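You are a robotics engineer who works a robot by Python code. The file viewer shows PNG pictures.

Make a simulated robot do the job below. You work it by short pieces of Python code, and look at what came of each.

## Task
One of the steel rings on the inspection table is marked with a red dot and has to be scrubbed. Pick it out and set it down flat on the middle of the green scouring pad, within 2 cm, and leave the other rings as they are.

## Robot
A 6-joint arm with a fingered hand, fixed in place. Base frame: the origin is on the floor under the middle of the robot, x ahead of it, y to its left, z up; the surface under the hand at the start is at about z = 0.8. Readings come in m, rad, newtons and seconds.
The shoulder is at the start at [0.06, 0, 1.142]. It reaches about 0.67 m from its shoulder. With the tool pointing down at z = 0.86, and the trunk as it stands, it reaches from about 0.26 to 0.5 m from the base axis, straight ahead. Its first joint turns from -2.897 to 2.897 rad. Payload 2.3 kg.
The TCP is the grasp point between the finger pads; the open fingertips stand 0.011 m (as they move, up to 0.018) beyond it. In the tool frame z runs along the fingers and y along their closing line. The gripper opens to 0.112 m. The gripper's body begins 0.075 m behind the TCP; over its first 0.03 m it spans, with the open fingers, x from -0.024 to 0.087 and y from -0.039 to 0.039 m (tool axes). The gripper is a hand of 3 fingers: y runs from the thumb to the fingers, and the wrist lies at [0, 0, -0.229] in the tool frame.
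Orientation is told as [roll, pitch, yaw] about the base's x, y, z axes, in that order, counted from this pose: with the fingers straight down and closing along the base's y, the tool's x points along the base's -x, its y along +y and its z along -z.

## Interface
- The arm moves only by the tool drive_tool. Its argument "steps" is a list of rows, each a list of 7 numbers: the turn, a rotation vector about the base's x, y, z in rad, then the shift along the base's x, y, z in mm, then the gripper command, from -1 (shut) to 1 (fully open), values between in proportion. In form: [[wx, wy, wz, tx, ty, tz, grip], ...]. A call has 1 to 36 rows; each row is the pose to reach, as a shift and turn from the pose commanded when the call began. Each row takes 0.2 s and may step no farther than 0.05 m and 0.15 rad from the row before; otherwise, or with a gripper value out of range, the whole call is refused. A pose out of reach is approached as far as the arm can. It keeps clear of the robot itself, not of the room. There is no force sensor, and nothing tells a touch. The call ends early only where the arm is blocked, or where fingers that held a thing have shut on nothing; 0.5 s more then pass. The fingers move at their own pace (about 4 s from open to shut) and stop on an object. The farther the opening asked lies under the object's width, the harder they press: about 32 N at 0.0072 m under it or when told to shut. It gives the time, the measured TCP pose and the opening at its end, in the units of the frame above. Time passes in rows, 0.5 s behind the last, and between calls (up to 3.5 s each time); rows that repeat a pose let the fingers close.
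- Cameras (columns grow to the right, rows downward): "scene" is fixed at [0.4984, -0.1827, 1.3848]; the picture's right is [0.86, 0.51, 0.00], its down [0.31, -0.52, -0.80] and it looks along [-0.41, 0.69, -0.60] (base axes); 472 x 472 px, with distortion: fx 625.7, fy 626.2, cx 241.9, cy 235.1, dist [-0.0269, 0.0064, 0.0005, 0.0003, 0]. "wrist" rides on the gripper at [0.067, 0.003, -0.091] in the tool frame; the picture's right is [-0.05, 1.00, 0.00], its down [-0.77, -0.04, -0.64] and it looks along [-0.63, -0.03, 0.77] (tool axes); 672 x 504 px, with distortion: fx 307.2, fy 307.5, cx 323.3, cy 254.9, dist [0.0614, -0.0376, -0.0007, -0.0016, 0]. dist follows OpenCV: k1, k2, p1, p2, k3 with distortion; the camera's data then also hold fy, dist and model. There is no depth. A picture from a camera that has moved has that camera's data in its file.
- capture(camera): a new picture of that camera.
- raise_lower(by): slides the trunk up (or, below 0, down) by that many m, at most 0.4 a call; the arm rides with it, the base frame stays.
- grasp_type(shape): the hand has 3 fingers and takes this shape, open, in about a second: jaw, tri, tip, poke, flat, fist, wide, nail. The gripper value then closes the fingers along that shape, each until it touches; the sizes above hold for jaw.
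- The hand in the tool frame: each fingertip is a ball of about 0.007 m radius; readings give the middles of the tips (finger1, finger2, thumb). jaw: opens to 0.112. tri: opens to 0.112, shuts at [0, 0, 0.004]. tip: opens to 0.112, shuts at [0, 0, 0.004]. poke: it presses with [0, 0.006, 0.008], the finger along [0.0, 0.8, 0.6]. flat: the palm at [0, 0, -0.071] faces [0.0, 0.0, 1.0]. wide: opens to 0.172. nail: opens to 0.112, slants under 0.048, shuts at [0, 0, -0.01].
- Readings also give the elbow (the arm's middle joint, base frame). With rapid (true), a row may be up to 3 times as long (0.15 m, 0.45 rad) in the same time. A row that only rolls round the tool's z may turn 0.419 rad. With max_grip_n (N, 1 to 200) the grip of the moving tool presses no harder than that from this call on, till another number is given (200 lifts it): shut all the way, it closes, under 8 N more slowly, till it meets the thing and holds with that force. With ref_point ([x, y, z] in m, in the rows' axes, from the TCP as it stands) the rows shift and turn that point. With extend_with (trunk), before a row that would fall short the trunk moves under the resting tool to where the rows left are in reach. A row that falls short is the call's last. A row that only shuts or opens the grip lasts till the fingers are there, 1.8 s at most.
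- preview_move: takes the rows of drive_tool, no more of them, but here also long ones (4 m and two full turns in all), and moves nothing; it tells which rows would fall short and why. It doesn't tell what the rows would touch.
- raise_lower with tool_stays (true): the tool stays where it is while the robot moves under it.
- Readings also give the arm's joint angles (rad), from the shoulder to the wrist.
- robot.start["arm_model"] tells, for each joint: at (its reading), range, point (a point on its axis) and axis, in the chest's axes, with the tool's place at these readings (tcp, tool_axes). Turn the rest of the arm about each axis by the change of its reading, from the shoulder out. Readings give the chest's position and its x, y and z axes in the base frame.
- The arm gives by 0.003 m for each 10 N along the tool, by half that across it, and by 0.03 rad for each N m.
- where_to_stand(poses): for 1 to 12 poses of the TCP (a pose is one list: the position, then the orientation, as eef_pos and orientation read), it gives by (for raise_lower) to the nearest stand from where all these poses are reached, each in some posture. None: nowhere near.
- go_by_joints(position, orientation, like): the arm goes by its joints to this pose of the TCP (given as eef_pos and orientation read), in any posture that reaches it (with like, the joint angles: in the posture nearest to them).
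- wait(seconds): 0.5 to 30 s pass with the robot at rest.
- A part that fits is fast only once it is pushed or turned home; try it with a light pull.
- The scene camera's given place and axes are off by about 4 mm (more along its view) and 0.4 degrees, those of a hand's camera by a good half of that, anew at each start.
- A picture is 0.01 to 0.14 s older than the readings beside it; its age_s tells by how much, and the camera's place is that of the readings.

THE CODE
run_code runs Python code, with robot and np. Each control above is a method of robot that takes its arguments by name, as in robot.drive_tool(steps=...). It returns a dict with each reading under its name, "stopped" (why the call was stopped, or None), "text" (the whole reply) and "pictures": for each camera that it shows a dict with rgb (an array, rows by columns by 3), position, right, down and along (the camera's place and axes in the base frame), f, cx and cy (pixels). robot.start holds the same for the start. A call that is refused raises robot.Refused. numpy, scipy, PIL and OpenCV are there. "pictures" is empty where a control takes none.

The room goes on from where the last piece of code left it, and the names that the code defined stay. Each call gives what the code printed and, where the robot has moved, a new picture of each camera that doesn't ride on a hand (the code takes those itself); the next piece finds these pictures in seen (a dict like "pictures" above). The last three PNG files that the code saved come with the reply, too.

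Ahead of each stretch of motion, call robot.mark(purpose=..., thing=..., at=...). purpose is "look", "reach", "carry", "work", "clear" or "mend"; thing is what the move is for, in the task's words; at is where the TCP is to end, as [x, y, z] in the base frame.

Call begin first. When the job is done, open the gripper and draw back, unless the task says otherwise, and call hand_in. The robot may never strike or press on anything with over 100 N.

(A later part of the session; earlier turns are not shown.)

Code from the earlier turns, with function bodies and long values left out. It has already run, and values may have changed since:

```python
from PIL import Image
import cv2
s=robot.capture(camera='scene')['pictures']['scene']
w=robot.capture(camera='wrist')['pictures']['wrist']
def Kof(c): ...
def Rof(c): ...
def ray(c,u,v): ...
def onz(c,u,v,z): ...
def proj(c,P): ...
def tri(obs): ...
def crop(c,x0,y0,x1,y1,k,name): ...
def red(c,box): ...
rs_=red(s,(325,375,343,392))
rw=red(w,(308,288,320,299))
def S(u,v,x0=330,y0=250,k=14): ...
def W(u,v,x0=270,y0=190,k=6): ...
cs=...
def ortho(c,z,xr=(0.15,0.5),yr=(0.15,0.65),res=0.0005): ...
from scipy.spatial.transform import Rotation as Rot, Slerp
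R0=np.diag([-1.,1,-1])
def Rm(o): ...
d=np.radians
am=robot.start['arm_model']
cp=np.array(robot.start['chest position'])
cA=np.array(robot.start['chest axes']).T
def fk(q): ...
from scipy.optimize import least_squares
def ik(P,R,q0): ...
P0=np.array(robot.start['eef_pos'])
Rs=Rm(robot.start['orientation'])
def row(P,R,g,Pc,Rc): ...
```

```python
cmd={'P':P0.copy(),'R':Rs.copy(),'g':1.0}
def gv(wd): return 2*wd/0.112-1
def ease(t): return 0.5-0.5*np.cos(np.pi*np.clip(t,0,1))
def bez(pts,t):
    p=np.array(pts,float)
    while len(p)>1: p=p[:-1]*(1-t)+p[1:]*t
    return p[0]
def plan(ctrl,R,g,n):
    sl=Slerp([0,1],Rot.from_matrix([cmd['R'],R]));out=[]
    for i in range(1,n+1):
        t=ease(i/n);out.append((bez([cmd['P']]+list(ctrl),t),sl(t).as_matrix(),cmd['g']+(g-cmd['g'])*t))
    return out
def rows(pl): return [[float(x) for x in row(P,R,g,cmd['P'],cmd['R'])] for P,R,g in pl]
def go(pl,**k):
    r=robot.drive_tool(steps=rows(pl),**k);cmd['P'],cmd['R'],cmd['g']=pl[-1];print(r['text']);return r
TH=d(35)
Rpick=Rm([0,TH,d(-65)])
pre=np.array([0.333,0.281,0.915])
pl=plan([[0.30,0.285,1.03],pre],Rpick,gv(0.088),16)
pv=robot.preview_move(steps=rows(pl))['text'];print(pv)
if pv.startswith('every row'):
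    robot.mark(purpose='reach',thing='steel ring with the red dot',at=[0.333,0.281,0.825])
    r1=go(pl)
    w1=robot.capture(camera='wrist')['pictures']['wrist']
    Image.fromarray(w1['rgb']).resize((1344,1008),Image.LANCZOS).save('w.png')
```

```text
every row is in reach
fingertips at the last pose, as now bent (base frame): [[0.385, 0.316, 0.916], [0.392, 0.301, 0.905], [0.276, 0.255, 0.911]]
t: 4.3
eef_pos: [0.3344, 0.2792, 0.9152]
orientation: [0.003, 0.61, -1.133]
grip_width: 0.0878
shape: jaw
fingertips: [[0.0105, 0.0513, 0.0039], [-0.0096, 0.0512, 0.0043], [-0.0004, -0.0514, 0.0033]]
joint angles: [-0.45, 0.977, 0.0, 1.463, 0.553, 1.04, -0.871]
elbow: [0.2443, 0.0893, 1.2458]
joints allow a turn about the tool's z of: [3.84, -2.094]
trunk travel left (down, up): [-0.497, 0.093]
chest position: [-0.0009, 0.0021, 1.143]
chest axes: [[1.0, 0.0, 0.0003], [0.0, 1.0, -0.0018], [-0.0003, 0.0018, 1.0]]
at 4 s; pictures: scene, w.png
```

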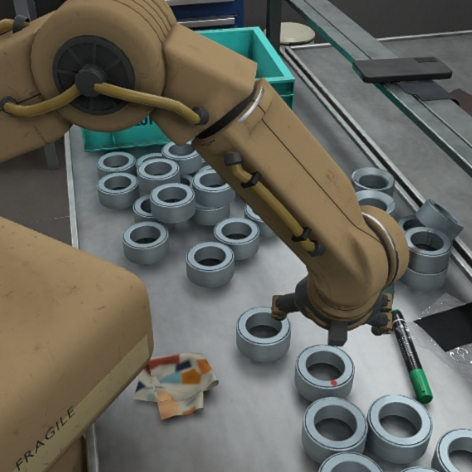

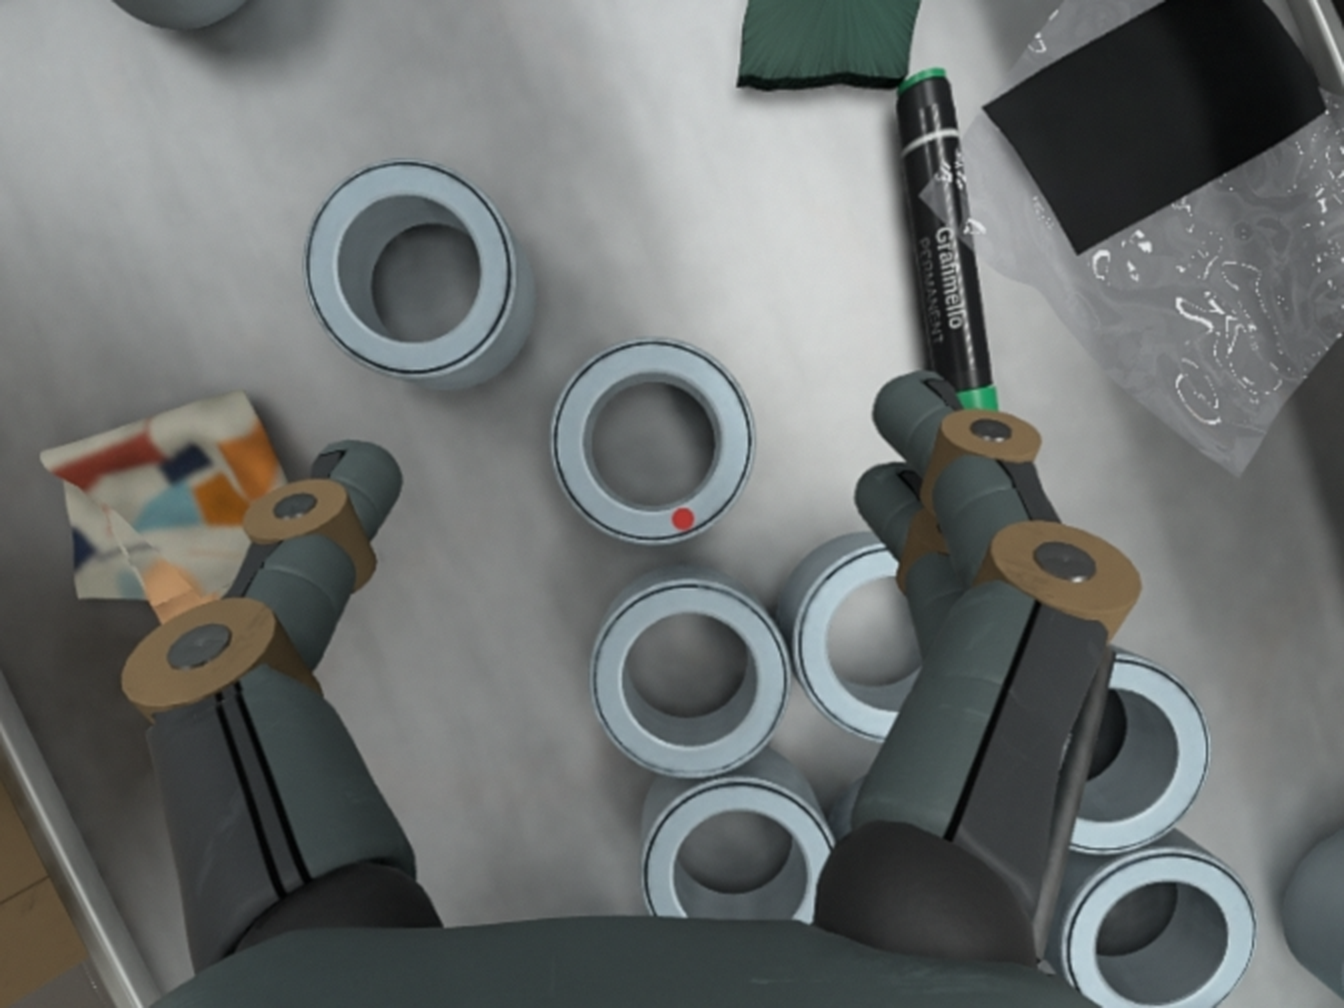

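```python
def V(u,v): return (w1,u/2-.5,v/2-.5)
rw1=red(w1,(332,250,350,268))
obs={
'dot':[(s,*rs_),(w,*rw),(w1,*rw1)],
'ring':[(s,324.9,365.1),(w,324.7,282.9),V(653,442)],
'ring2':[(s,263.2,324.7),(w,336.5,235.6),V(410,268)],
'padA_top':[S(265,805),W(805,432),V(740,74)],
'padA_bot':[S(250,856),W(803,415),V(737,86)],
'black1':[S(1165,998),W(853,632),V(981,107)],
'black2':[(s,220+1128/5-.5,220+660/5-.5),W(731,748),V(1079,256)],
}
for k,o in obs.items():
    print(k,tri(o)[0],np.round(tri(o)[1],4),'w-w1',tri(o[1:])[0],'s-w1',tri([o[0],o[2]])[0])
# edge-based fit of the rings' bores (top and bottom edge)
from scipy.ndimage import map_coordinates,gaussian_filter
def circ(C,r,a): return np.c_[C[0]+r*np.cos(a),C[1]+r*np.sin(a),np.full(len(a),C[2])]
def edges(c,C,r,a,sign=1,span=0.004):
    g=gaussian_filter(c['rgb'].astype(float).mean(2),0.5);rr=np.linspace(r-span,r+span,41);out=[]
    UV=np.array([proj(c,circ(C,x,a)) for x in rr])
    I=map_coordinates(g,[UV[...,1],UV[...,0]],order=3);D=np.gradient(I,axis=0)*sign
    k=D.argmax(0);return UV[k,np.arange(len(a))]
a=np.linspace(0,2*np.pi,60,endpoint=False)
E={}
for name in ('ring','ring2'):
    for j,(c,u,v) in enumerate(obs[name]):
        C=onz(c,u,v,0.831);E[name,j]=edges(c,C,0.0222,a,span=0.0025)
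        p=np.array([onz(c,*e,0.831) for e in E[name,j]])
        o=least_squares(lambda x:np.hypot(p[:,0]-x[0],p[:,1]-x[1])-x[2],[C[0],C[1],.022],loss='soft_l1',f_scale=.0003)
        print(name,j,o.x,np.std(o.fun))
        obs[name][j]=(c,*proj(c,[o.x[0],o.x[1],0.831])[0])
crop(w1,140,70,400,290,5,'w2.png')
crop(w1,350,0,520,100,8,'w3.png')
```

```text
dot [0.3498 0.2679 0.831 ] [0.0009 0.0017 0.0022] w-w1 [0.3485 0.2683 0.8335] s-w1 [0.3493 0.2696 0.8275]
ring [0.3308 0.287  0.8293] [0.0005 0.0015 0.0017] w-w1 [0.3302 0.2871 0.8304] s-w1 [0.3303 0.2887 0.8268]
ring2 [0.2395 0.3067 0.8306] [0.0014 0.0011 0.0019] w-w1 [0.2404 0.307  0.8304] s-w1 [0.2377 0.3089 0.827 ]
padA_top [0.3098 0.4096 0.8104] [0.0007 0.0008 0.0001] w-w1 [0.3097 0.4095 0.8101] s-w1 [0.3101 0.4094 0.8112]
padA_bot [0.3094 0.41   0.8036] [0.0002 0.0002 0.0001] w-w1 [0.3095 0.41   0.8033] s-w1 [0.3096 0.4095 0.8042]
black1 [0.3895 0.4333 0.8056] [0.0017 0.0006 0.0021] w-w1 [0.387  0.4316 0.8081] s-w1 [0.3895 0.4372 0.801 ]
black2 [0.4415 0.4036 0.8035] [0.0016 0.0009 0.0023] w-w1 [0.4377 0.4017 0.807 ] s-w1 [0.4418 0.4061 0.8002]
ring 0 [0.3315 0.2852 0.0227] 0.00015694358837484585
ring 1 [0.3311 0.2855 0.0221] 0.00019512792947940232
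ring 2 [0.3302 0.2883 0.0219] 0.00035904002158125136
ring2 0 [0.2385 0.306  0.0226] 0.00015974015620214878
ring2 1 [0.2415 0.3055 0.0224] 0.00020879820846772315
ring2 2 [0.2407 0.3077 0.022 ] 6.504983382138673e-05
at 4 s; pictures: w2.png, w3.png
```

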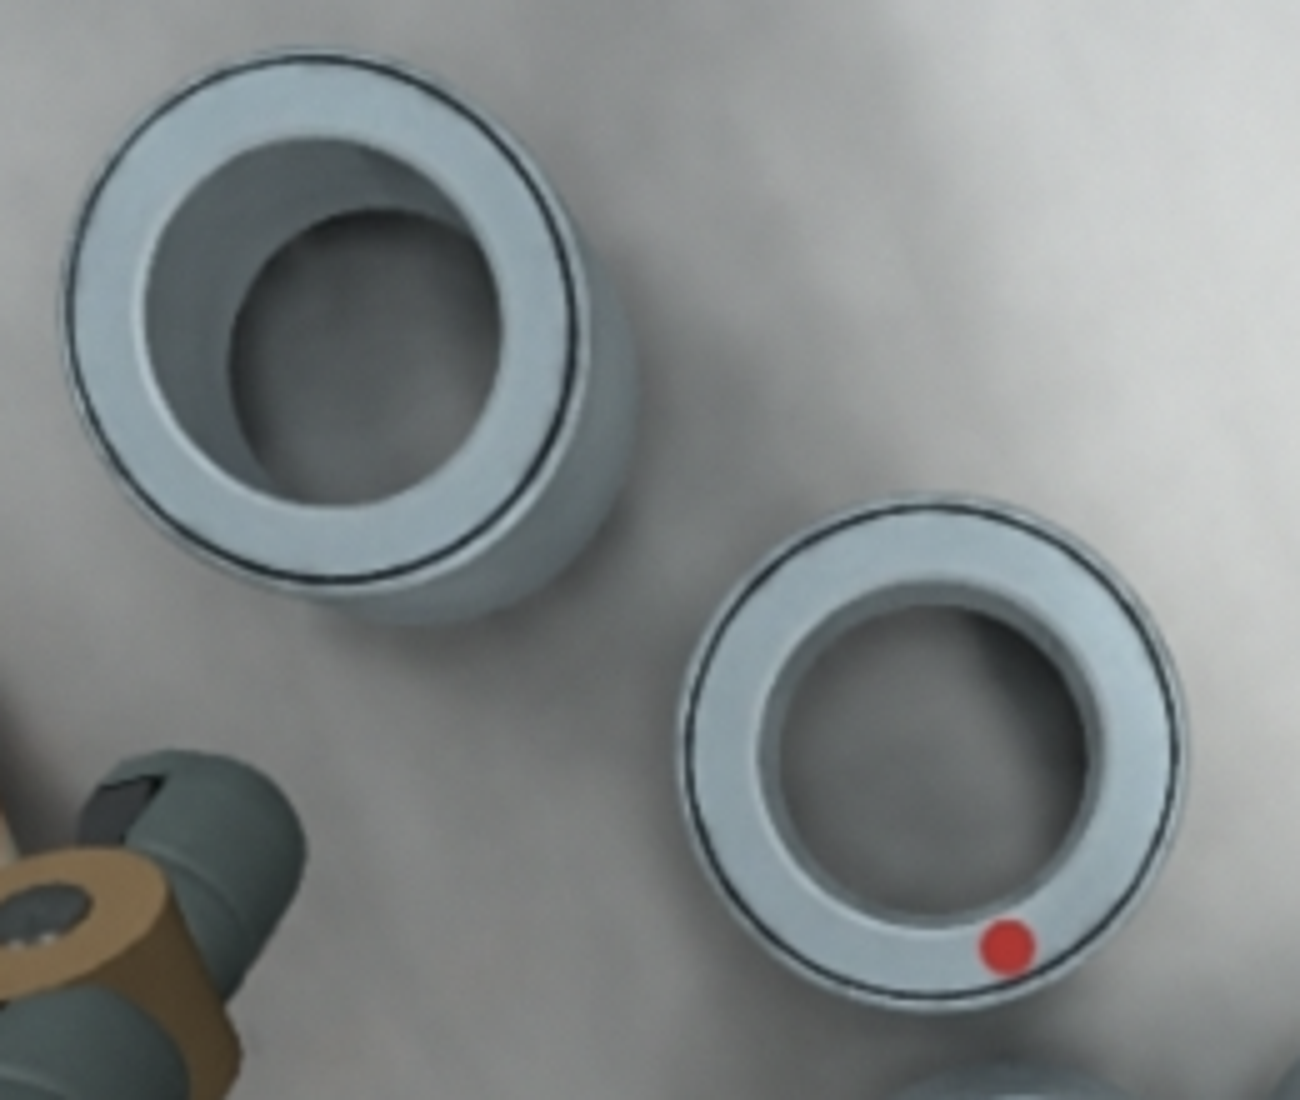

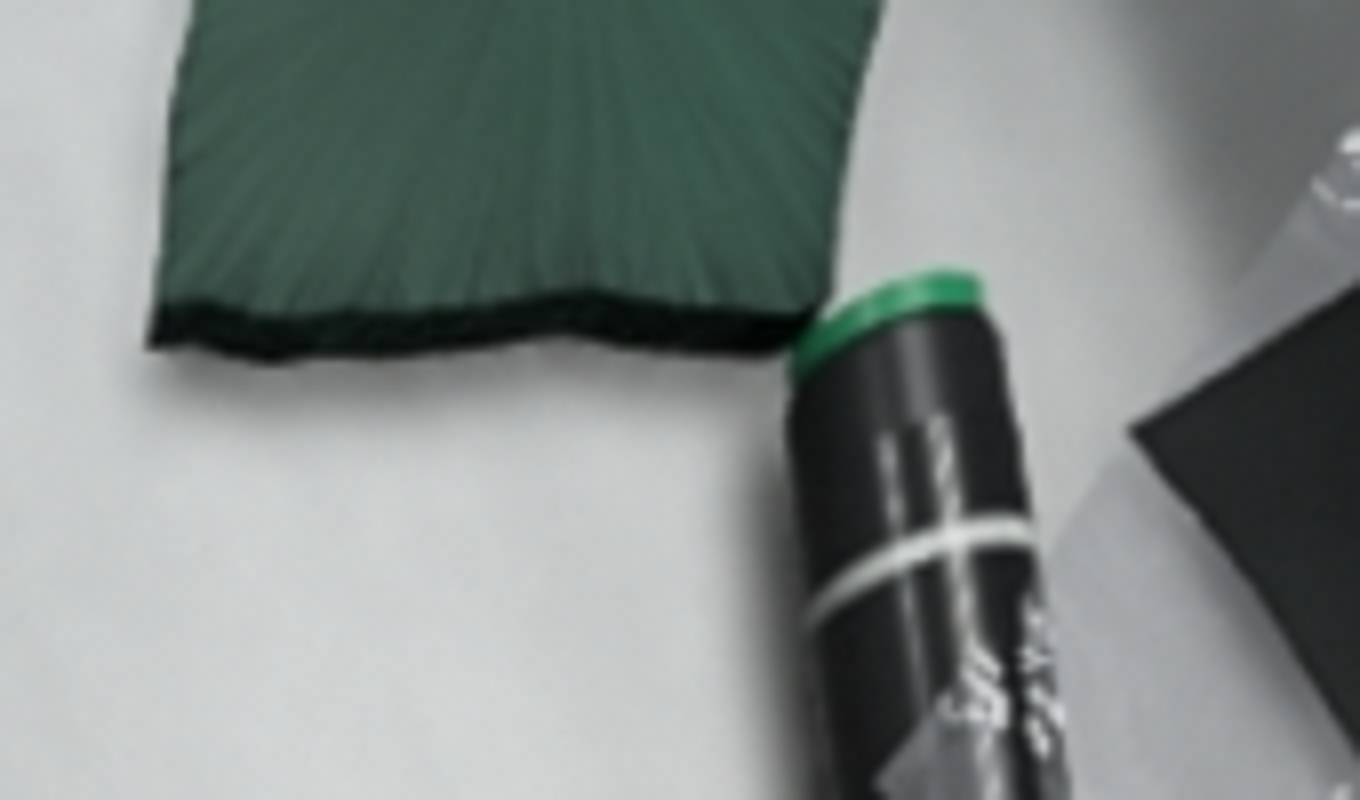

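```python
def tips(r): return np.array(r['eef_pos'])+np.array(r['fingertips'])@Rm(r['orientation']).T
im=cv2.resize(np.ascontiguousarray(w1['rgb']),None,fx=4,fy=4,interpolation=cv2.INTER_CUBIC)
for T in tips(r1):
    u,v=proj(w1,T)[0];rad=0.007*w1['f']/((T-w1['position'])@w1['along'])
    cv2.circle(im,(int(u*4+2),int(v*4+2)),int(rad*4),(255,255,0),1)
Image.fromarray(im[600:1200,500:2100]).save('w2.png')
# bundle with small mount errors
names=list(obs)
def adj(c,x):
    R=Rot.from_rotvec(x[:3]).as_matrix()@Rof(c);o=dict(c);o['right'],o['down'],o['along']=R;o['position']=c['position']+Rof(c).T@x[3:6];return o
def res(x):
    cams=[adj(s,x[:6]),adj(w,x[6:12]),adj(w1,x[6:12])];out=[x[:3]/0.005,x[3:6]/0.003,x[6:9]/0.003,x[9:12]/0.0017]
    for i,n in enumerate(names):
        for c,(_,u,v) in zip(cams,obs[n]): out.append((proj(c,x[12+3*i:15+3*i])[0]-[u,v])/(0.4 if i<3 else 0.9))
    return np.concatenate(out)
x0=np.r_[np.zeros(12),np.concatenate([tri(obs[n])[0] for n in names])]
B=least_squares(res,x0);print(B.x[:12],B.cost)
for i,n in enumerate(names): print(n,B.x[12+3*i:15+3*i])
sA=adj(s,B.x[:6])
for z in (0.806,0.808,0.81):
    C=np.array([onz(sA,*S(*p)[1:],z) for p in [(265,805),(355,348),(922,340),(850,878)]]);print(z,C.mean(0),onz(sA,*S(600,595)[1:],z),onz(adj(w,B.x[6:12]),*W(975,475)[1:],z))
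```

```text
[ 0.0006 -0.0034 -0.001   0.0018  0.0001  0.0029 -0.004  -0.004   0.0008
  0.0031  0.0003 -0.0027] 7.468610716604133
dot [0.3526 0.2716 0.8277]
ring [0.3334 0.2907 0.8268]
ring2 [0.2415 0.3104 0.8283]
padA_top [0.3121 0.4168 0.8055]
padA_bot [0.3117 0.417  0.7984]
black1 [0.393  0.441  0.8004]
black2 [0.4458 0.4096 0.7993]
0.806 [0.3284 0.4622 0.806 ] [0.3291 0.4608 0.806 ] [0.3282 0.4627 0.806 ]
0.808 [0.329 0.46  0.808] [0.3297 0.4586 0.808 ] [0.3264 0.4618 0.808 ]
0.81 [0.3296 0.4578 0.81  ] [0.3302 0.4564 0.81  ] [0.3246 0.461  0.81  ]
at 4 s; pictures: w2.png
```

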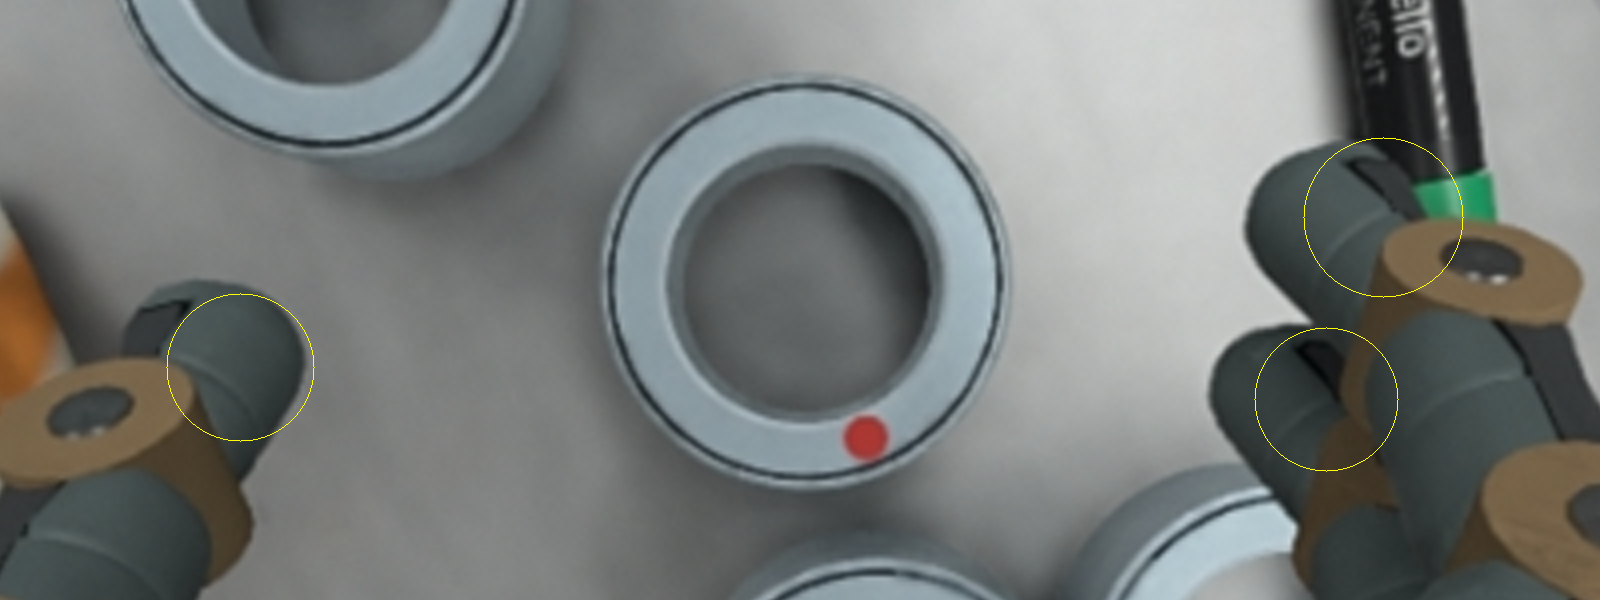

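```python
cmd['P']=np.array(r1['eef_pos'])
grasp=np.array([0.3334,0.2907,0.816])-0.004*Rpick[:,2]
robot.mark(purpose='reach',thing='steel ring with the red dot',at=[float(x) for x in grasp])
r2=go(plan([grasp+[0,0,0.045],grasp],Rpick,gv(0.082),7))
def wcap(): return adj(robot.capture(camera='wrist')['pictures']['wrist'],B.x[6:12])
w2=wcap()
Image.fromarray(w2['rgb']).resize((1344,1008),Image.LANCZOS).save('w.png')
def fitbore(c,C,r=0.0226):
    for it in range(2):
        e=edges(c,C,r,a,span=0.003);p=np.array([onz(c,*x,C[2]) for x in e])
        o=least_squares(lambda x:np.hypot(p[:,0]-x[0],p[:,1]-x[1])-x[2],[C[0],C[1],r],loss='soft_l1',f_scale=.0002);C=np.r_[o.x[:2],C[2]]
    return o.x,np.std(o.fun)
print(fitbore(adj(w1,B.x[6:12]),np.array([0.3334,0.2907,0.8275])),fitbore(w2,np.array([0.3334,0.2907,0.8275])))
print(tips(r2))
```

```text
t: 6.1
eef_pos: [0.3344, 0.2899, 0.8184]
orientation: [0.007, 0.611, -1.125]
grip_width: 0.082
shape: jaw
fingertips: [[0.0101, 0.0482, 0.004], [-0.0099, 0.0493, 0.0044], [-0.0006, -0.0496, 0.0044]]
joint angles: [-0.475, 1.33, 0.0, 1.234, 0.684, 0.929, -0.958]
elbow: [0.2643, 0.1037, 1.1671]
joints allow a turn about the tool's z of: [3.84, -1.92]
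trunk travel left (down, up): [-0.497, 0.093]
chest position: [-0.0014, 0.0023, 1.143]
chest axes: [[1.0, 0.0, 0.0007], [0.0, 1.0, -0.002], [-0.0007, 0.002, 1.0]]
(array([0.3334, 0.2907, 0.0225]), np.float64(0.0008244048588494741)) (array([0.3351, 0.2906, 0.0233]), np.float64(0.0015828516990174179))
[[0.3734 0.3201 0.8212]
 [0.3814 0.306  0.8094]
 [0.2887 0.2705 0.8142]]
at 6 s; pictures: scene, w.png
```

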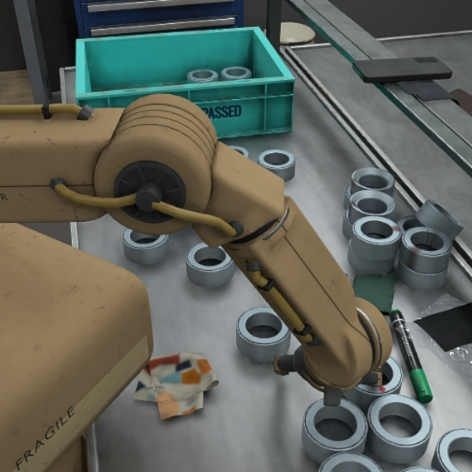

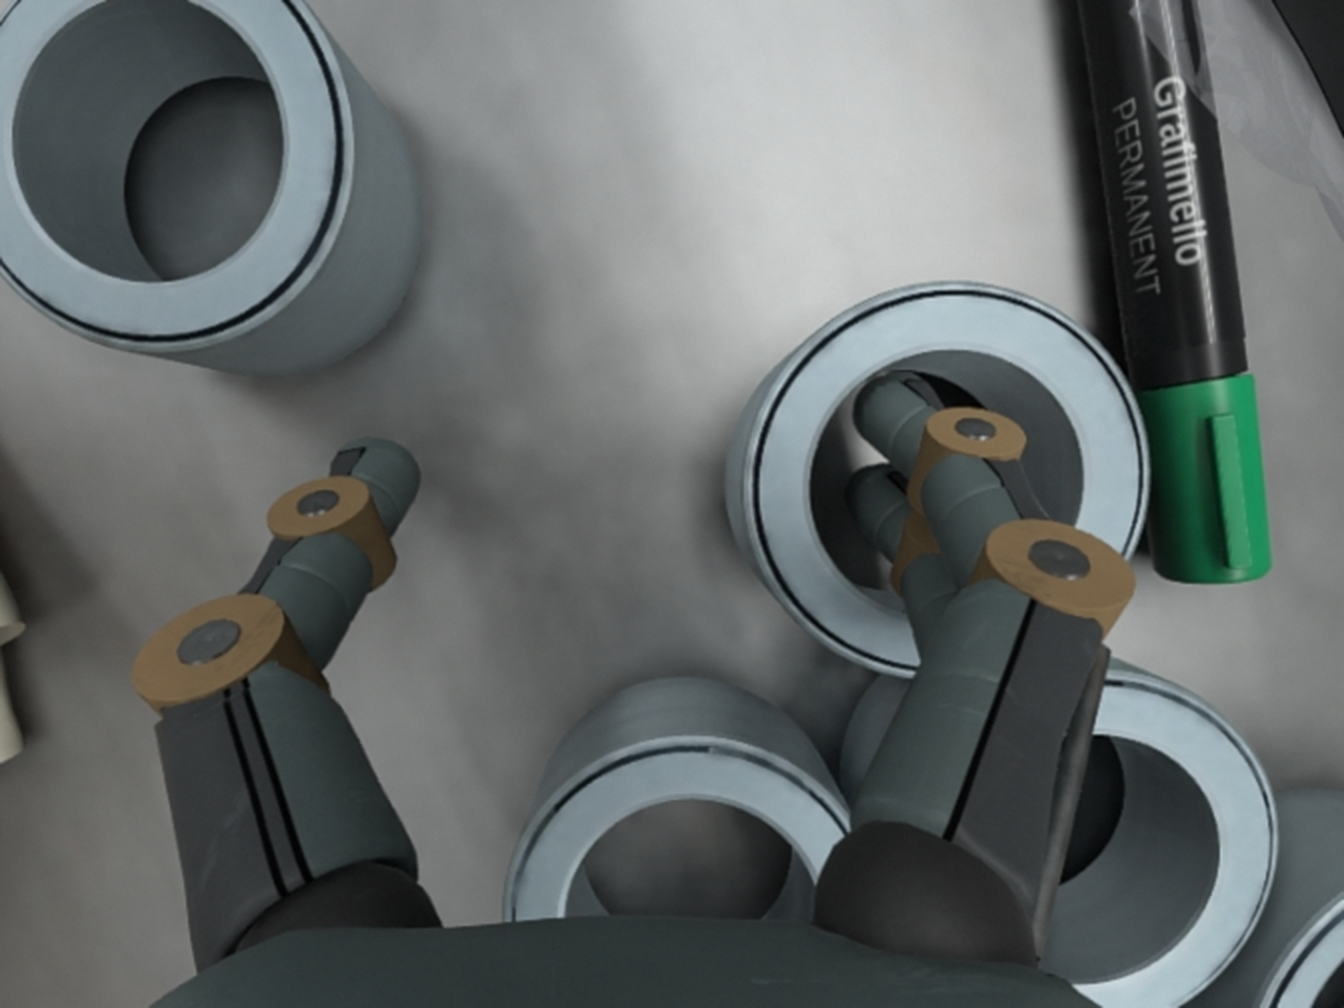

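```python
s2=adj(robot.capture(camera='scene')['pictures']['scene'],B.x[:6])
w2=wcap()
crop(s2,220,220,472,472,5,'s2.png')
def fitpts(c,pts,z,k=2):
    p=np.array([onz(c,u/k-.5,v/k-.5,z) for u,v in pts])
    o=least_squares(lambda x:np.hypot(p[:,0]-x[0],p[:,1]-x[1])-x[2],[*p.mean(0)[:2],.022]);return o.x,np.std(o.fun)
for n,pts in dict(red=[(955,349),(1083,480),(809,485),(915,612),(1045,390),(850,395)],ring2=[(13,140),(284,150),(160,282),(230,30)],ring3=[(690,800),(570,905),(800,860),(610,828)],ring4=[(1100,735),(1219,860),(1095,981),(1185,775)]).items():
    f=fitpts(w2,pts,0.8275);print(n,f)
w1A=adj(w1,B.x[6:12])
print('before ring3',onz(w1A,688/2,679/2,.8275),'ring2',onz(w1A,410/2,268/2,.8275),'ring4',fitpts(w1A,[(826,645),(895,711),(900,578),(845,597)],.8275))
Image.fromarray(np.vstack([ortho(w1A,0.8275,(0.25,0.5),(0.12,0.52),0.0004),ortho(w2,0.8275,(0.25,0.5),(0.12,0.52),0.0004)])).save('o1.png')
Image.fromarray(np.vstack([ortho(w1A,0.809,(0.25,0.5),(0.12,0.52),0.0004),ortho(w2,0.809,(0.25,0.5),(0.12,0.52),0.0004)])).save('o2.png')
```

```text
red (array([0.3836, 0.3111, 0.0225]), np.float64(0.00021201959370147126))
ring2 (array([0.2393, 0.3106, 0.0228]), np.float64(0.00013401144133678793))
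ring3 (array([0.3753, 0.2227, 0.0222]), np.float64(0.00012566289787323457))
ring4 (array([0.4344, 0.2611, 0.0227]), np.float64(0.00027185240038803864))
before ring3 [0.3755 0.2227 0.8275] ring2 [0.2415 0.3111 0.8275] ring4 (array([0.4325, 0.2607, 0.0222]), np.float64(0.00016970484982403134))
at 6 s; pictures: s2.png, o1.png, o2.png
```

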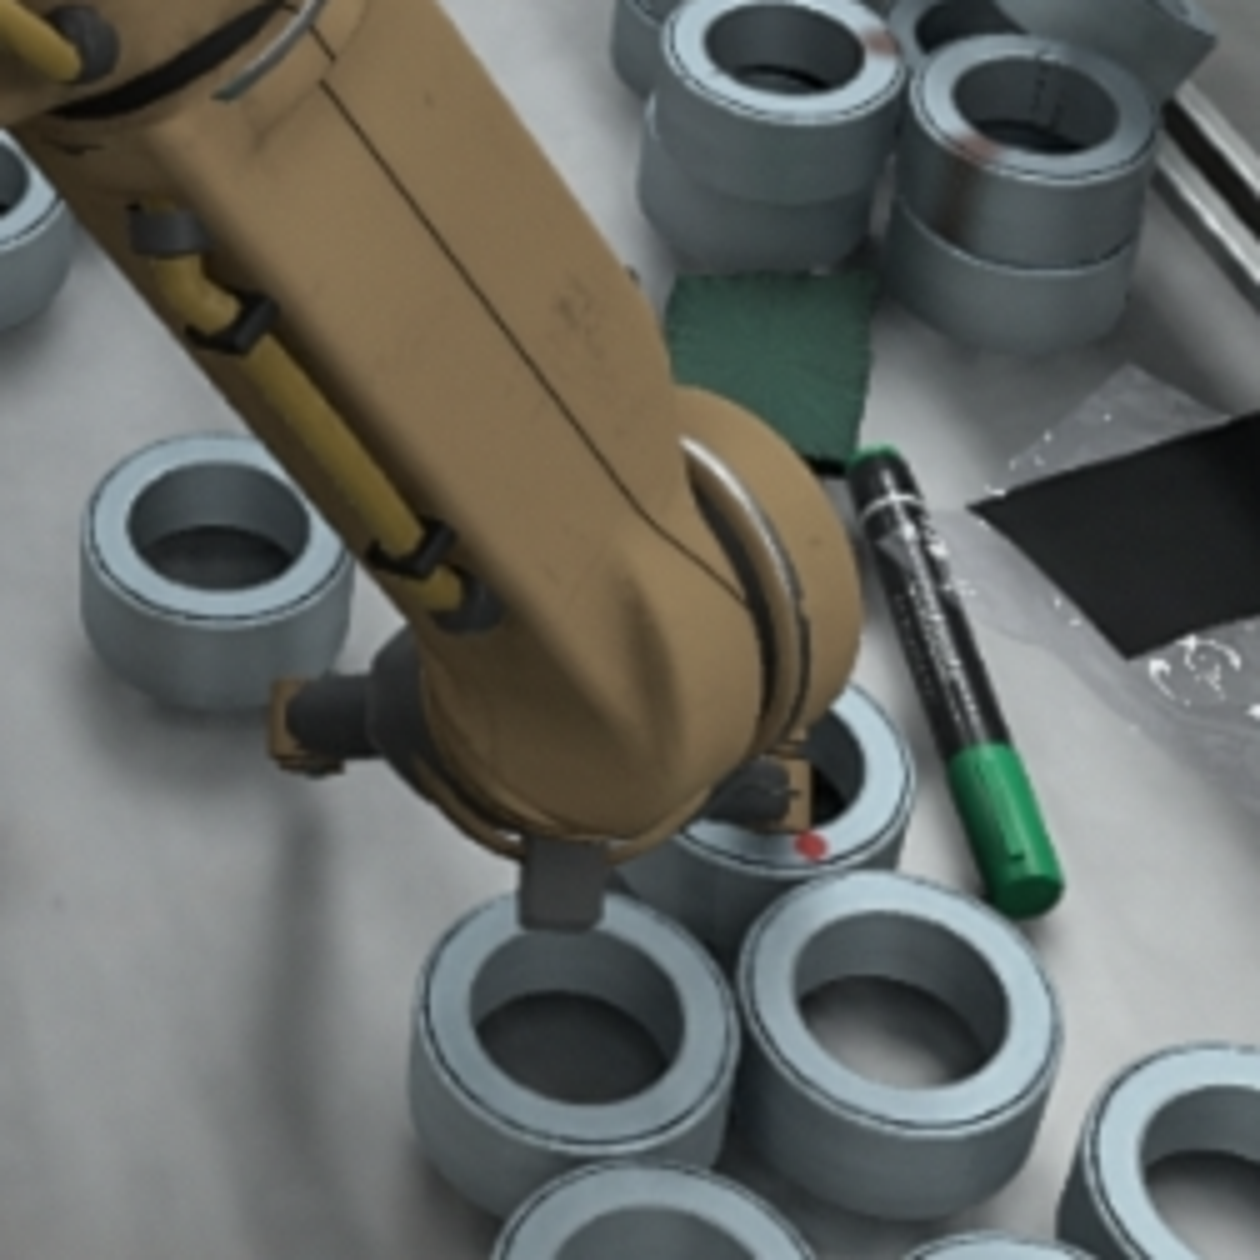

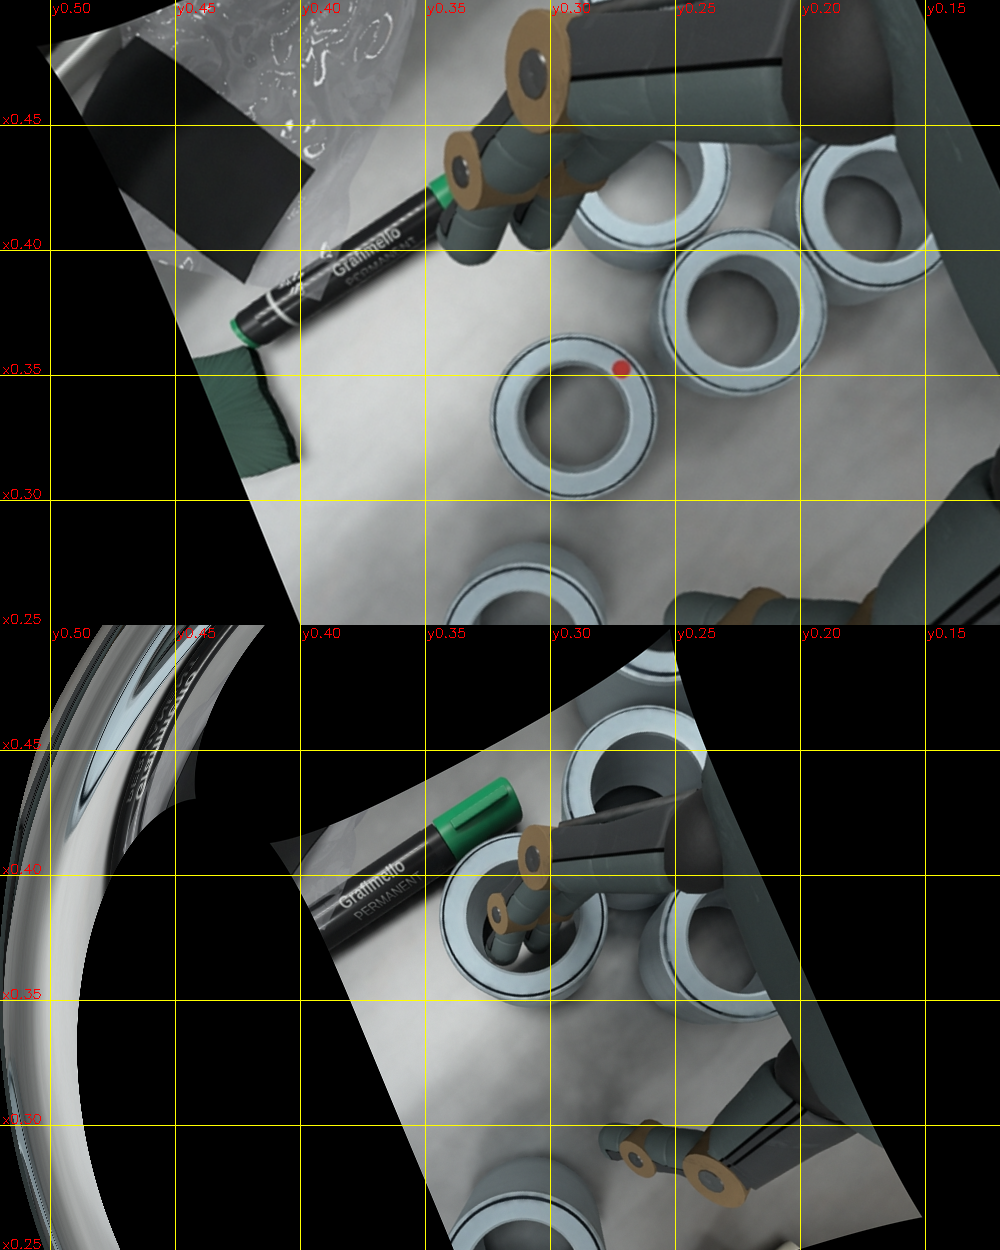

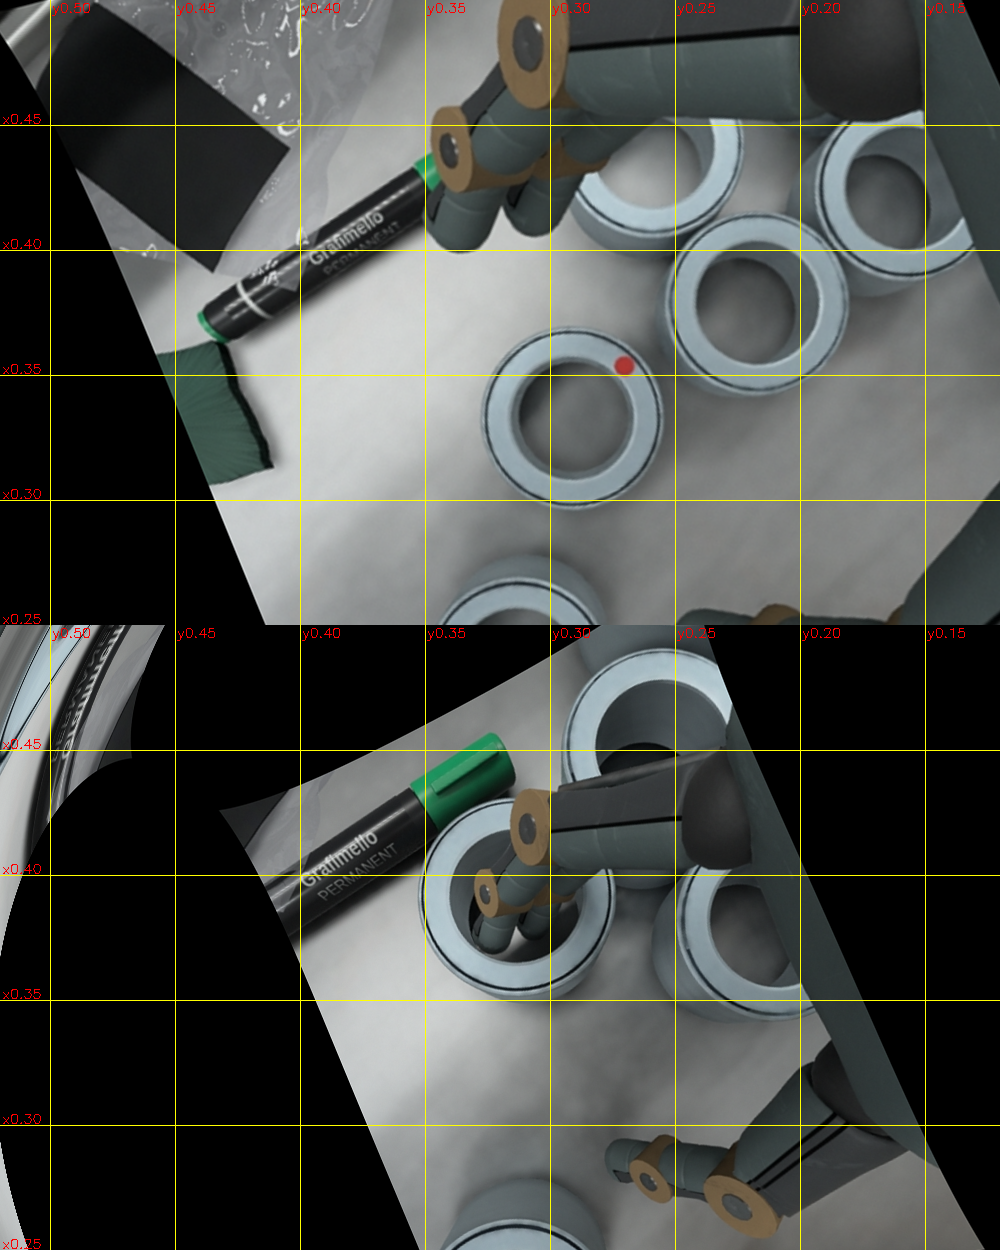

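```python
w2r=robot.capture(camera='wrist')['pictures']['wrist']
# bundle again with the close view; rings share one top height and bore radius
cams0=[s,w,w1,w2r]
seeds={'red0':([0.3334,0.2907],[0,1,2]),'ring2':([0.2405,0.3106],[0,1,2,3]),'ring3':([0.3753,0.2227],[0,1,2]),'ring4':([0.4345,0.261],[0,1])}
ED={}
def camsof(x): return [adj(s,x[:6])]+[adj(c,x[6:12]) for c in cams0[1:]]
ca=camsof(B.x)
for n,(C,js) in seeds.items():
    for j in js: ED[n,j]=edges(ca[j],np.r_[C,0.8275],0.0225,a,span=0.002)
ED['ring3',3]=np.array([(690,800),(570,905),(800,860),(610,828)])/2-.5
ED['ring4',3]=np.array([(1100,735),(1219,860),(1095,981),(1185,775)])/2-.5
ED['ring4',2]=np.array([(826,645),(895,711),(900,578),(845,597)])/2-.5
ED['red1',3]=np.array([(955,349),(1083,480),(809,485),(915,612),(1045,390),(850,395)])/2-.5
ED['red1',0]=220+np.array([(866,772),(850,733),(830,712),(850,812),(815,833),(760,840),(715,828)])/5-.5
rn=['red0','ring2','ring3','ring4','red1'];pn=['dot','padA_top','padA_bot','black1','black2']
def onzv(c,uv,z):
    p=cv2.undistortPoints(np.array(uv,float)[:,None],Kof(c),np.array(c['dist'],float))[:,0]
    D=np.c_[p,np.ones(len(p))]@Rof(c);return c['position']+D*((z-c['position'][2])/D[:,2])[:,None]
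def res2(x):
    cs=camsof(x);out=[x[:3]/0.005,x[3:6]/0.003,x[6:9]/0.003,x[9:12]/0.002]
    for (n,j),e in ED.items():
        i=rn.index(n);p=onzv(cs[j],e,x[12]);rr=np.hypot(*(p[:,:2]-x[14+2*i:16+2*i]).T)-x[13]
        out.append(rr/([.0005,.0006,.0003,.0003][j])*np.sqrt(3/len(e)))
    for i,n in enumerate(pn):
        for c,(_,u,v) in zip(cs,obs[n]): out.append((proj(c,x[24+3*i:27+3*i])[0]-[u,v])/0.8)
    return np.concatenate(out)
x0=np.r_[B.x[:12],.828,.0225,.333,.29,.24,.31,.375,.222,.434,.261,.383,.311,np.concatenate([tri(obs[n])[0] for n in pn])]
B2=least_squares(res2,x0,x_scale=0.001);print(B2.cost,B2.x[:12],'top,r',B2.x[12:14])
RC={n:B2.x[14+2*i:16+2*i] for i,n in enumerate(rn)};print(RC);print(dict(zip(pn,B2.x[24:].reshape(-1,3))))
sA,wA,w1A,w2A=camsof(B2.x);ZT=B2.x[12]
# table height from the bottom edge of ring2's bore
for z in (0.796,0.798,0.80,0.802,0.804):
    p=onzv(w2A,np.array([(124,190),(230,76),(160,108),(150,267)])/2-.5,z);print(z,np.hypot(*(p[:,:2]-RC['ring2']).T))
mk=[tri([(sA,*S(905,880)[1:]),(wA,*W(848,597)[1:])])[0],tri([(sA,220+1028/5-.5,220+893/5-.5),(wA,*W(432,783)[1:])])[0]];print(mk,onz(w2A,1212/2,575/2,.809))
Rt=Rm(r2['orientation']);Pt=np.array(r2['eef_pos'])
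for n,(u,v),xx in [('f1 distal',(975,430),.02),('f1 mid',(1058,558),.023),('th distal',(318,503),.01),('th mid',(208,642),.013)]:
    o,dd=ray(w2A,u/2,v/2);o=Rt.T@(o-Pt);dd=Rt.T@dd;t=(xx-o[0])/dd[0];print(n,o+t*dd,t)
```

```text
64.23375135599365 [ 0.0012 -0.0037  0.002   0.0002 -0.0001  0.0075 -0.0065 -0.0023  0.0012
  0.0022  0.0022 -0.003 ] top,r [0.83   0.0224]
{'red0': array([0.3325, 0.2887]), 'ring2': array([0.2409, 0.3084]), 'ring3': array([0.3747, 0.2217]), 'ring4': array([0.4317, 0.2597]), 'red1': array([0.3827, 0.3081])}
{'dot': array([0.3517, 0.2699, 0.8302]), 'padA_top': array([0.3114, 0.4143, 0.8074]), 'padA_bot': array([0.311 , 0.4146, 0.8004]), 'black1': array([0.3916, 0.4379, 0.803 ]), 'black2': array([0.4437, 0.4065, 0.8024])}
0.796 [0.0332 0.031  0.0335 0.0293]
0.798 [0.0314 0.0295 0.0316 0.0281]
0.8 [0.0296 0.0281 0.0297 0.0268]
0.802 [0.0278 0.0267 0.0279 0.0256]
0.804 [0.0261 0.0253 0.0261 0.0245]
[array([0.3676, 0.4313, 0.8121]), array([0.4447, 0.3159, 0.8119])] [0.4471 0.3162 0.809 ]
f1 distal [ 0.02    0.0483 -0.0203] 0.0981326095614379
f1 mid [ 0.023   0.0439 -0.0488] 0.0748197082277085
th distal [ 0.01   -0.0486 -0.0185] 0.10914212850044812
th mid [ 0.013  -0.0478 -0.0478] 0.08897784566267851
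at 6 s; pictures: none, as the robot has not moved
```

```python
def wcap(): return adj(robot.capture(camera='wrist')['pictures']['wrist'],B2.x[6:12])
def scap(): return adj(robot.capture(camera='scene')['pictures']['scene'],B2.x[:6])
Rpick2=Rm([0,TH,d(-59)])
fm=np.array([0,0.0487,0.004]);F0=cmd['P']+cmd['R']@fm
F1=F0+np.array([-0.031,-0.002,0.005])
P1=F1-Rpick2@fm
pl1=plan([cmd['P']+[-0.004,-0.002,0.005],P1],Rpick2,cmd['g'],7)
sv=dict(cmd);cmd['P'],cmd['R']=P1,Rpick2
ringguess=np.r_[RC['red1']+[-0.028,0.0],0.816]
hov=ringguess-0.004*Rpick2[:,2]+[0,0,0.042]
pl2=plan([P1+[0.002,0,0.045],P1+[0.002,0,0.052],hov],Rpick2,gv(0.086),9)
cmd.update(sv)
for P,R,g in pl1+pl2:
    th=P+R@[0,-0.049,0.004];lo=P+R@[-0.01,0.049,0.004]
    print(P,'thumb-ring2 %.3f'%(np.hypot(*(th[:2]-RC['ring2']))-0.04),'low tip r %.3f z %.3f'%(np.hypot(*(lo[:2]-ringguess[:2])),lo[2]))
pv=robot.preview_move(steps=rows(pl1+pl2+[(hov-[0,0,0.042],Rpick2,0.5)]))['text'];print(pv)
if pv.startswith('every row'):
    robot.mark(purpose='mend',thing='steel ring with the red dot',at=[float(x) for x in hov])
    r3=go(pl1+pl2)
    w3=wcap();Image.fromarray(w3['rgb']).resize((1344,1008),Image.LANCZOS).save('w.png')
```

```text
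[0.3339 0.2884 0.8198] thumb-ring2 0.022 low tip r 0.026 z 0.811
[0.3321 0.2878 0.821 ] thumb-ring2 0.021 low tip r 0.024 z 0.812
[0.3282 0.2867 0.8224] thumb-ring2 0.020 low tip r 0.020 z 0.813
[0.3219 0.2853 0.8235] thumb-ring2 0.018 low tip r 0.014 z 0.815
[0.3144 0.2838 0.8241] thumb-ring2 0.016 low tip r 0.007 z 0.815
[0.3083 0.2827 0.8243] thumb-ring2 0.014 low tip r 0.006 z 0.815
[0.306  0.2822 0.8243] thumb-ring2 0.014 low tip r 0.007 z 0.815
[0.3062 0.2822 0.8282] thumb-ring2 0.014 low tip r 0.007 z 0.819
[0.3067 0.2823 0.8385] thumb-ring2 0.014 low tip r 0.006 z 0.830
[0.3079 0.2826 0.8512] thumb-ring2 0.015 low tip r 0.006 z 0.842
[0.311  0.2839 0.8617] thumb-ring2 0.015 low tip r 0.004 z 0.853
[0.3175 0.2871 0.8675] thumb-ring2 0.016 low tip r 0.008 z 0.858
[0.3282 0.2923 0.8682] thumb-ring2 0.019 low tip r 0.019 z 0.859
[0.341  0.2987 0.8656] thumb-ring2 0.026 low tip r 0.033 z 0.857
[0.3517 0.304  0.8626] thumb-ring2 0.033 low tip r 0.045 z 0.854
[0.3559 0.3061 0.8613] thumb-ring2 0.036 low tip r 0.050 z 0.852
every row is in reach
fingertips at the last pose, as now bent (base frame): [[0.391, 0.34, 0.821], [0.4, 0.327, 0.81], [0.312, 0.284, 0.815]]
t: 9.7
eef_pos: [0.3551, 0.3067, 0.8597]
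orientation: [0.002, 0.612, -1.031]
grip_width: 0.0848
shape: jaw
fingertips: [[0.0097, 0.0487, 0.0047], [-0.0099, 0.0493, 0.0044], [0.0007, -0.0502, 0.0033]]
joint angles: [-0.485, 1.354, 0.0, 0.922, 0.394, 1.222, -0.827]
elbow: [0.2623, 0.1083, 1.1638]
joints allow a turn about the tool's z of: [3.84, -2.094]
trunk travel left (down, up): [-0.497, 0.093]
chest position: [-0.0007, 0.0022, 1.143]
chest axes: [[1.0, 0.0, 0.0001], [0.0, 1.0, -0.0019], [-0.0001, 0.0019, 1.0]]
at 10 s; pictures: scene, w.png
```

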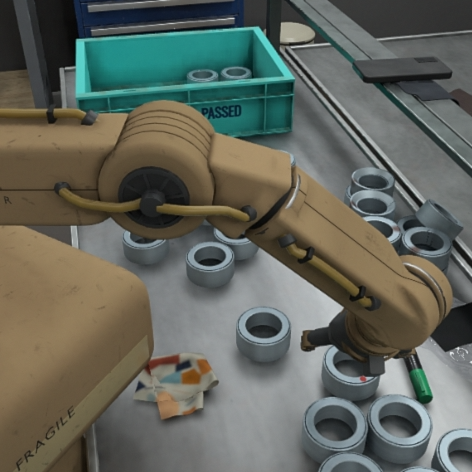

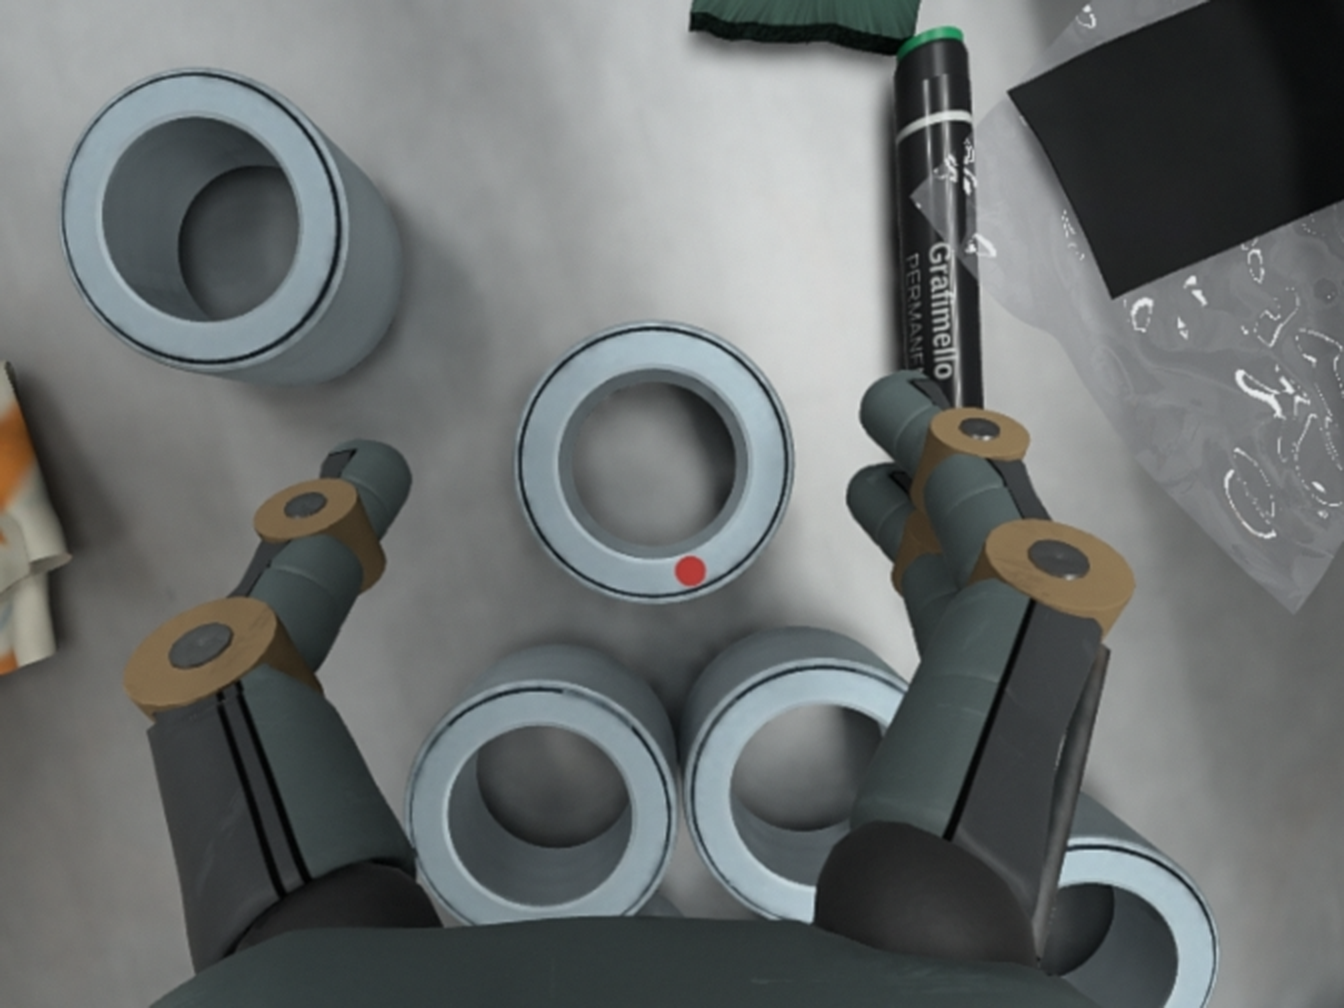

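```python
C=onz(w3,654/2,462/2,ZT);print(C)
f=fitpts(w3,[(654,320),(515,462),(795,462),(655,604)],ZT);print(f)
print('ring3',onz(w3,542/2,816/2,ZT),'ring2',onz(w3,201/2,218/2,ZT))
ringc=f[0][:2]
grasp=np.r_[ringc,0.8168]-0.004*Rpick2[:,2]
off=np.array(r3['eef_pos'])-cmd['P'];print(grasp,off)
tgt=grasp-0.6*off
assert np.linalg.norm(tgt[:2]-cmd['P'][:2])<0.008
robot.mark(purpose='reach',thing='steel ring with the red dot',at=[float(x) for x in grasp])
r4=go(plan([tgt+[0,0,0.025],tgt],Rpick2,cmd['g'],5))
w4=wcap();Image.fromarray(w4['rgb']).resize((1344,1008),Image.LANCZOS).save('w.png');print(tips(r4))
```

```text
[0.3584 0.3097 0.83  ]
(array([0.3585, 0.3092, 0.0332]), np.float64(0.00015348831837691778))
ring3 [0.3759 0.2209 0.83  ] ring2 [0.2412 0.3085 0.83  ]
[0.3597 0.3073 0.8201] [-0.0008  0.0006 -0.0016]
t: 11.1
eef_pos: [0.3579, 0.306, 0.8205]
orientation: [0.002, 0.612, -1.031]
grip_width: 0.0848
shape: jaw
fingertips: [[0.0097, 0.0487, 0.0047], [-0.0099, 0.0493, 0.0044], [0.0007, -0.0502, 0.0033]]
joint angles: [-0.482, 1.553, 0.0, 0.688, 0.37, 1.253, -0.817]
elbow: [0.2609, 0.1062, 1.1162]
joints allow a turn about the tool's z of: [3.665, -2.094]
trunk travel left (down, up): [-0.497, 0.093]
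chest position: [-0.0008, 0.0022, 1.143]
chest axes: [[1.0, 0.0, 0.0002], [0.0, 1.0, -0.0019], [-0.0002, 0.0019, 1.0]]
[[0.3942 0.3401 0.8223]
 [0.4031 0.3265 0.8113]
 [0.3135 0.2824 0.8181]]
at 11 s; pictures: scene, w.png
```

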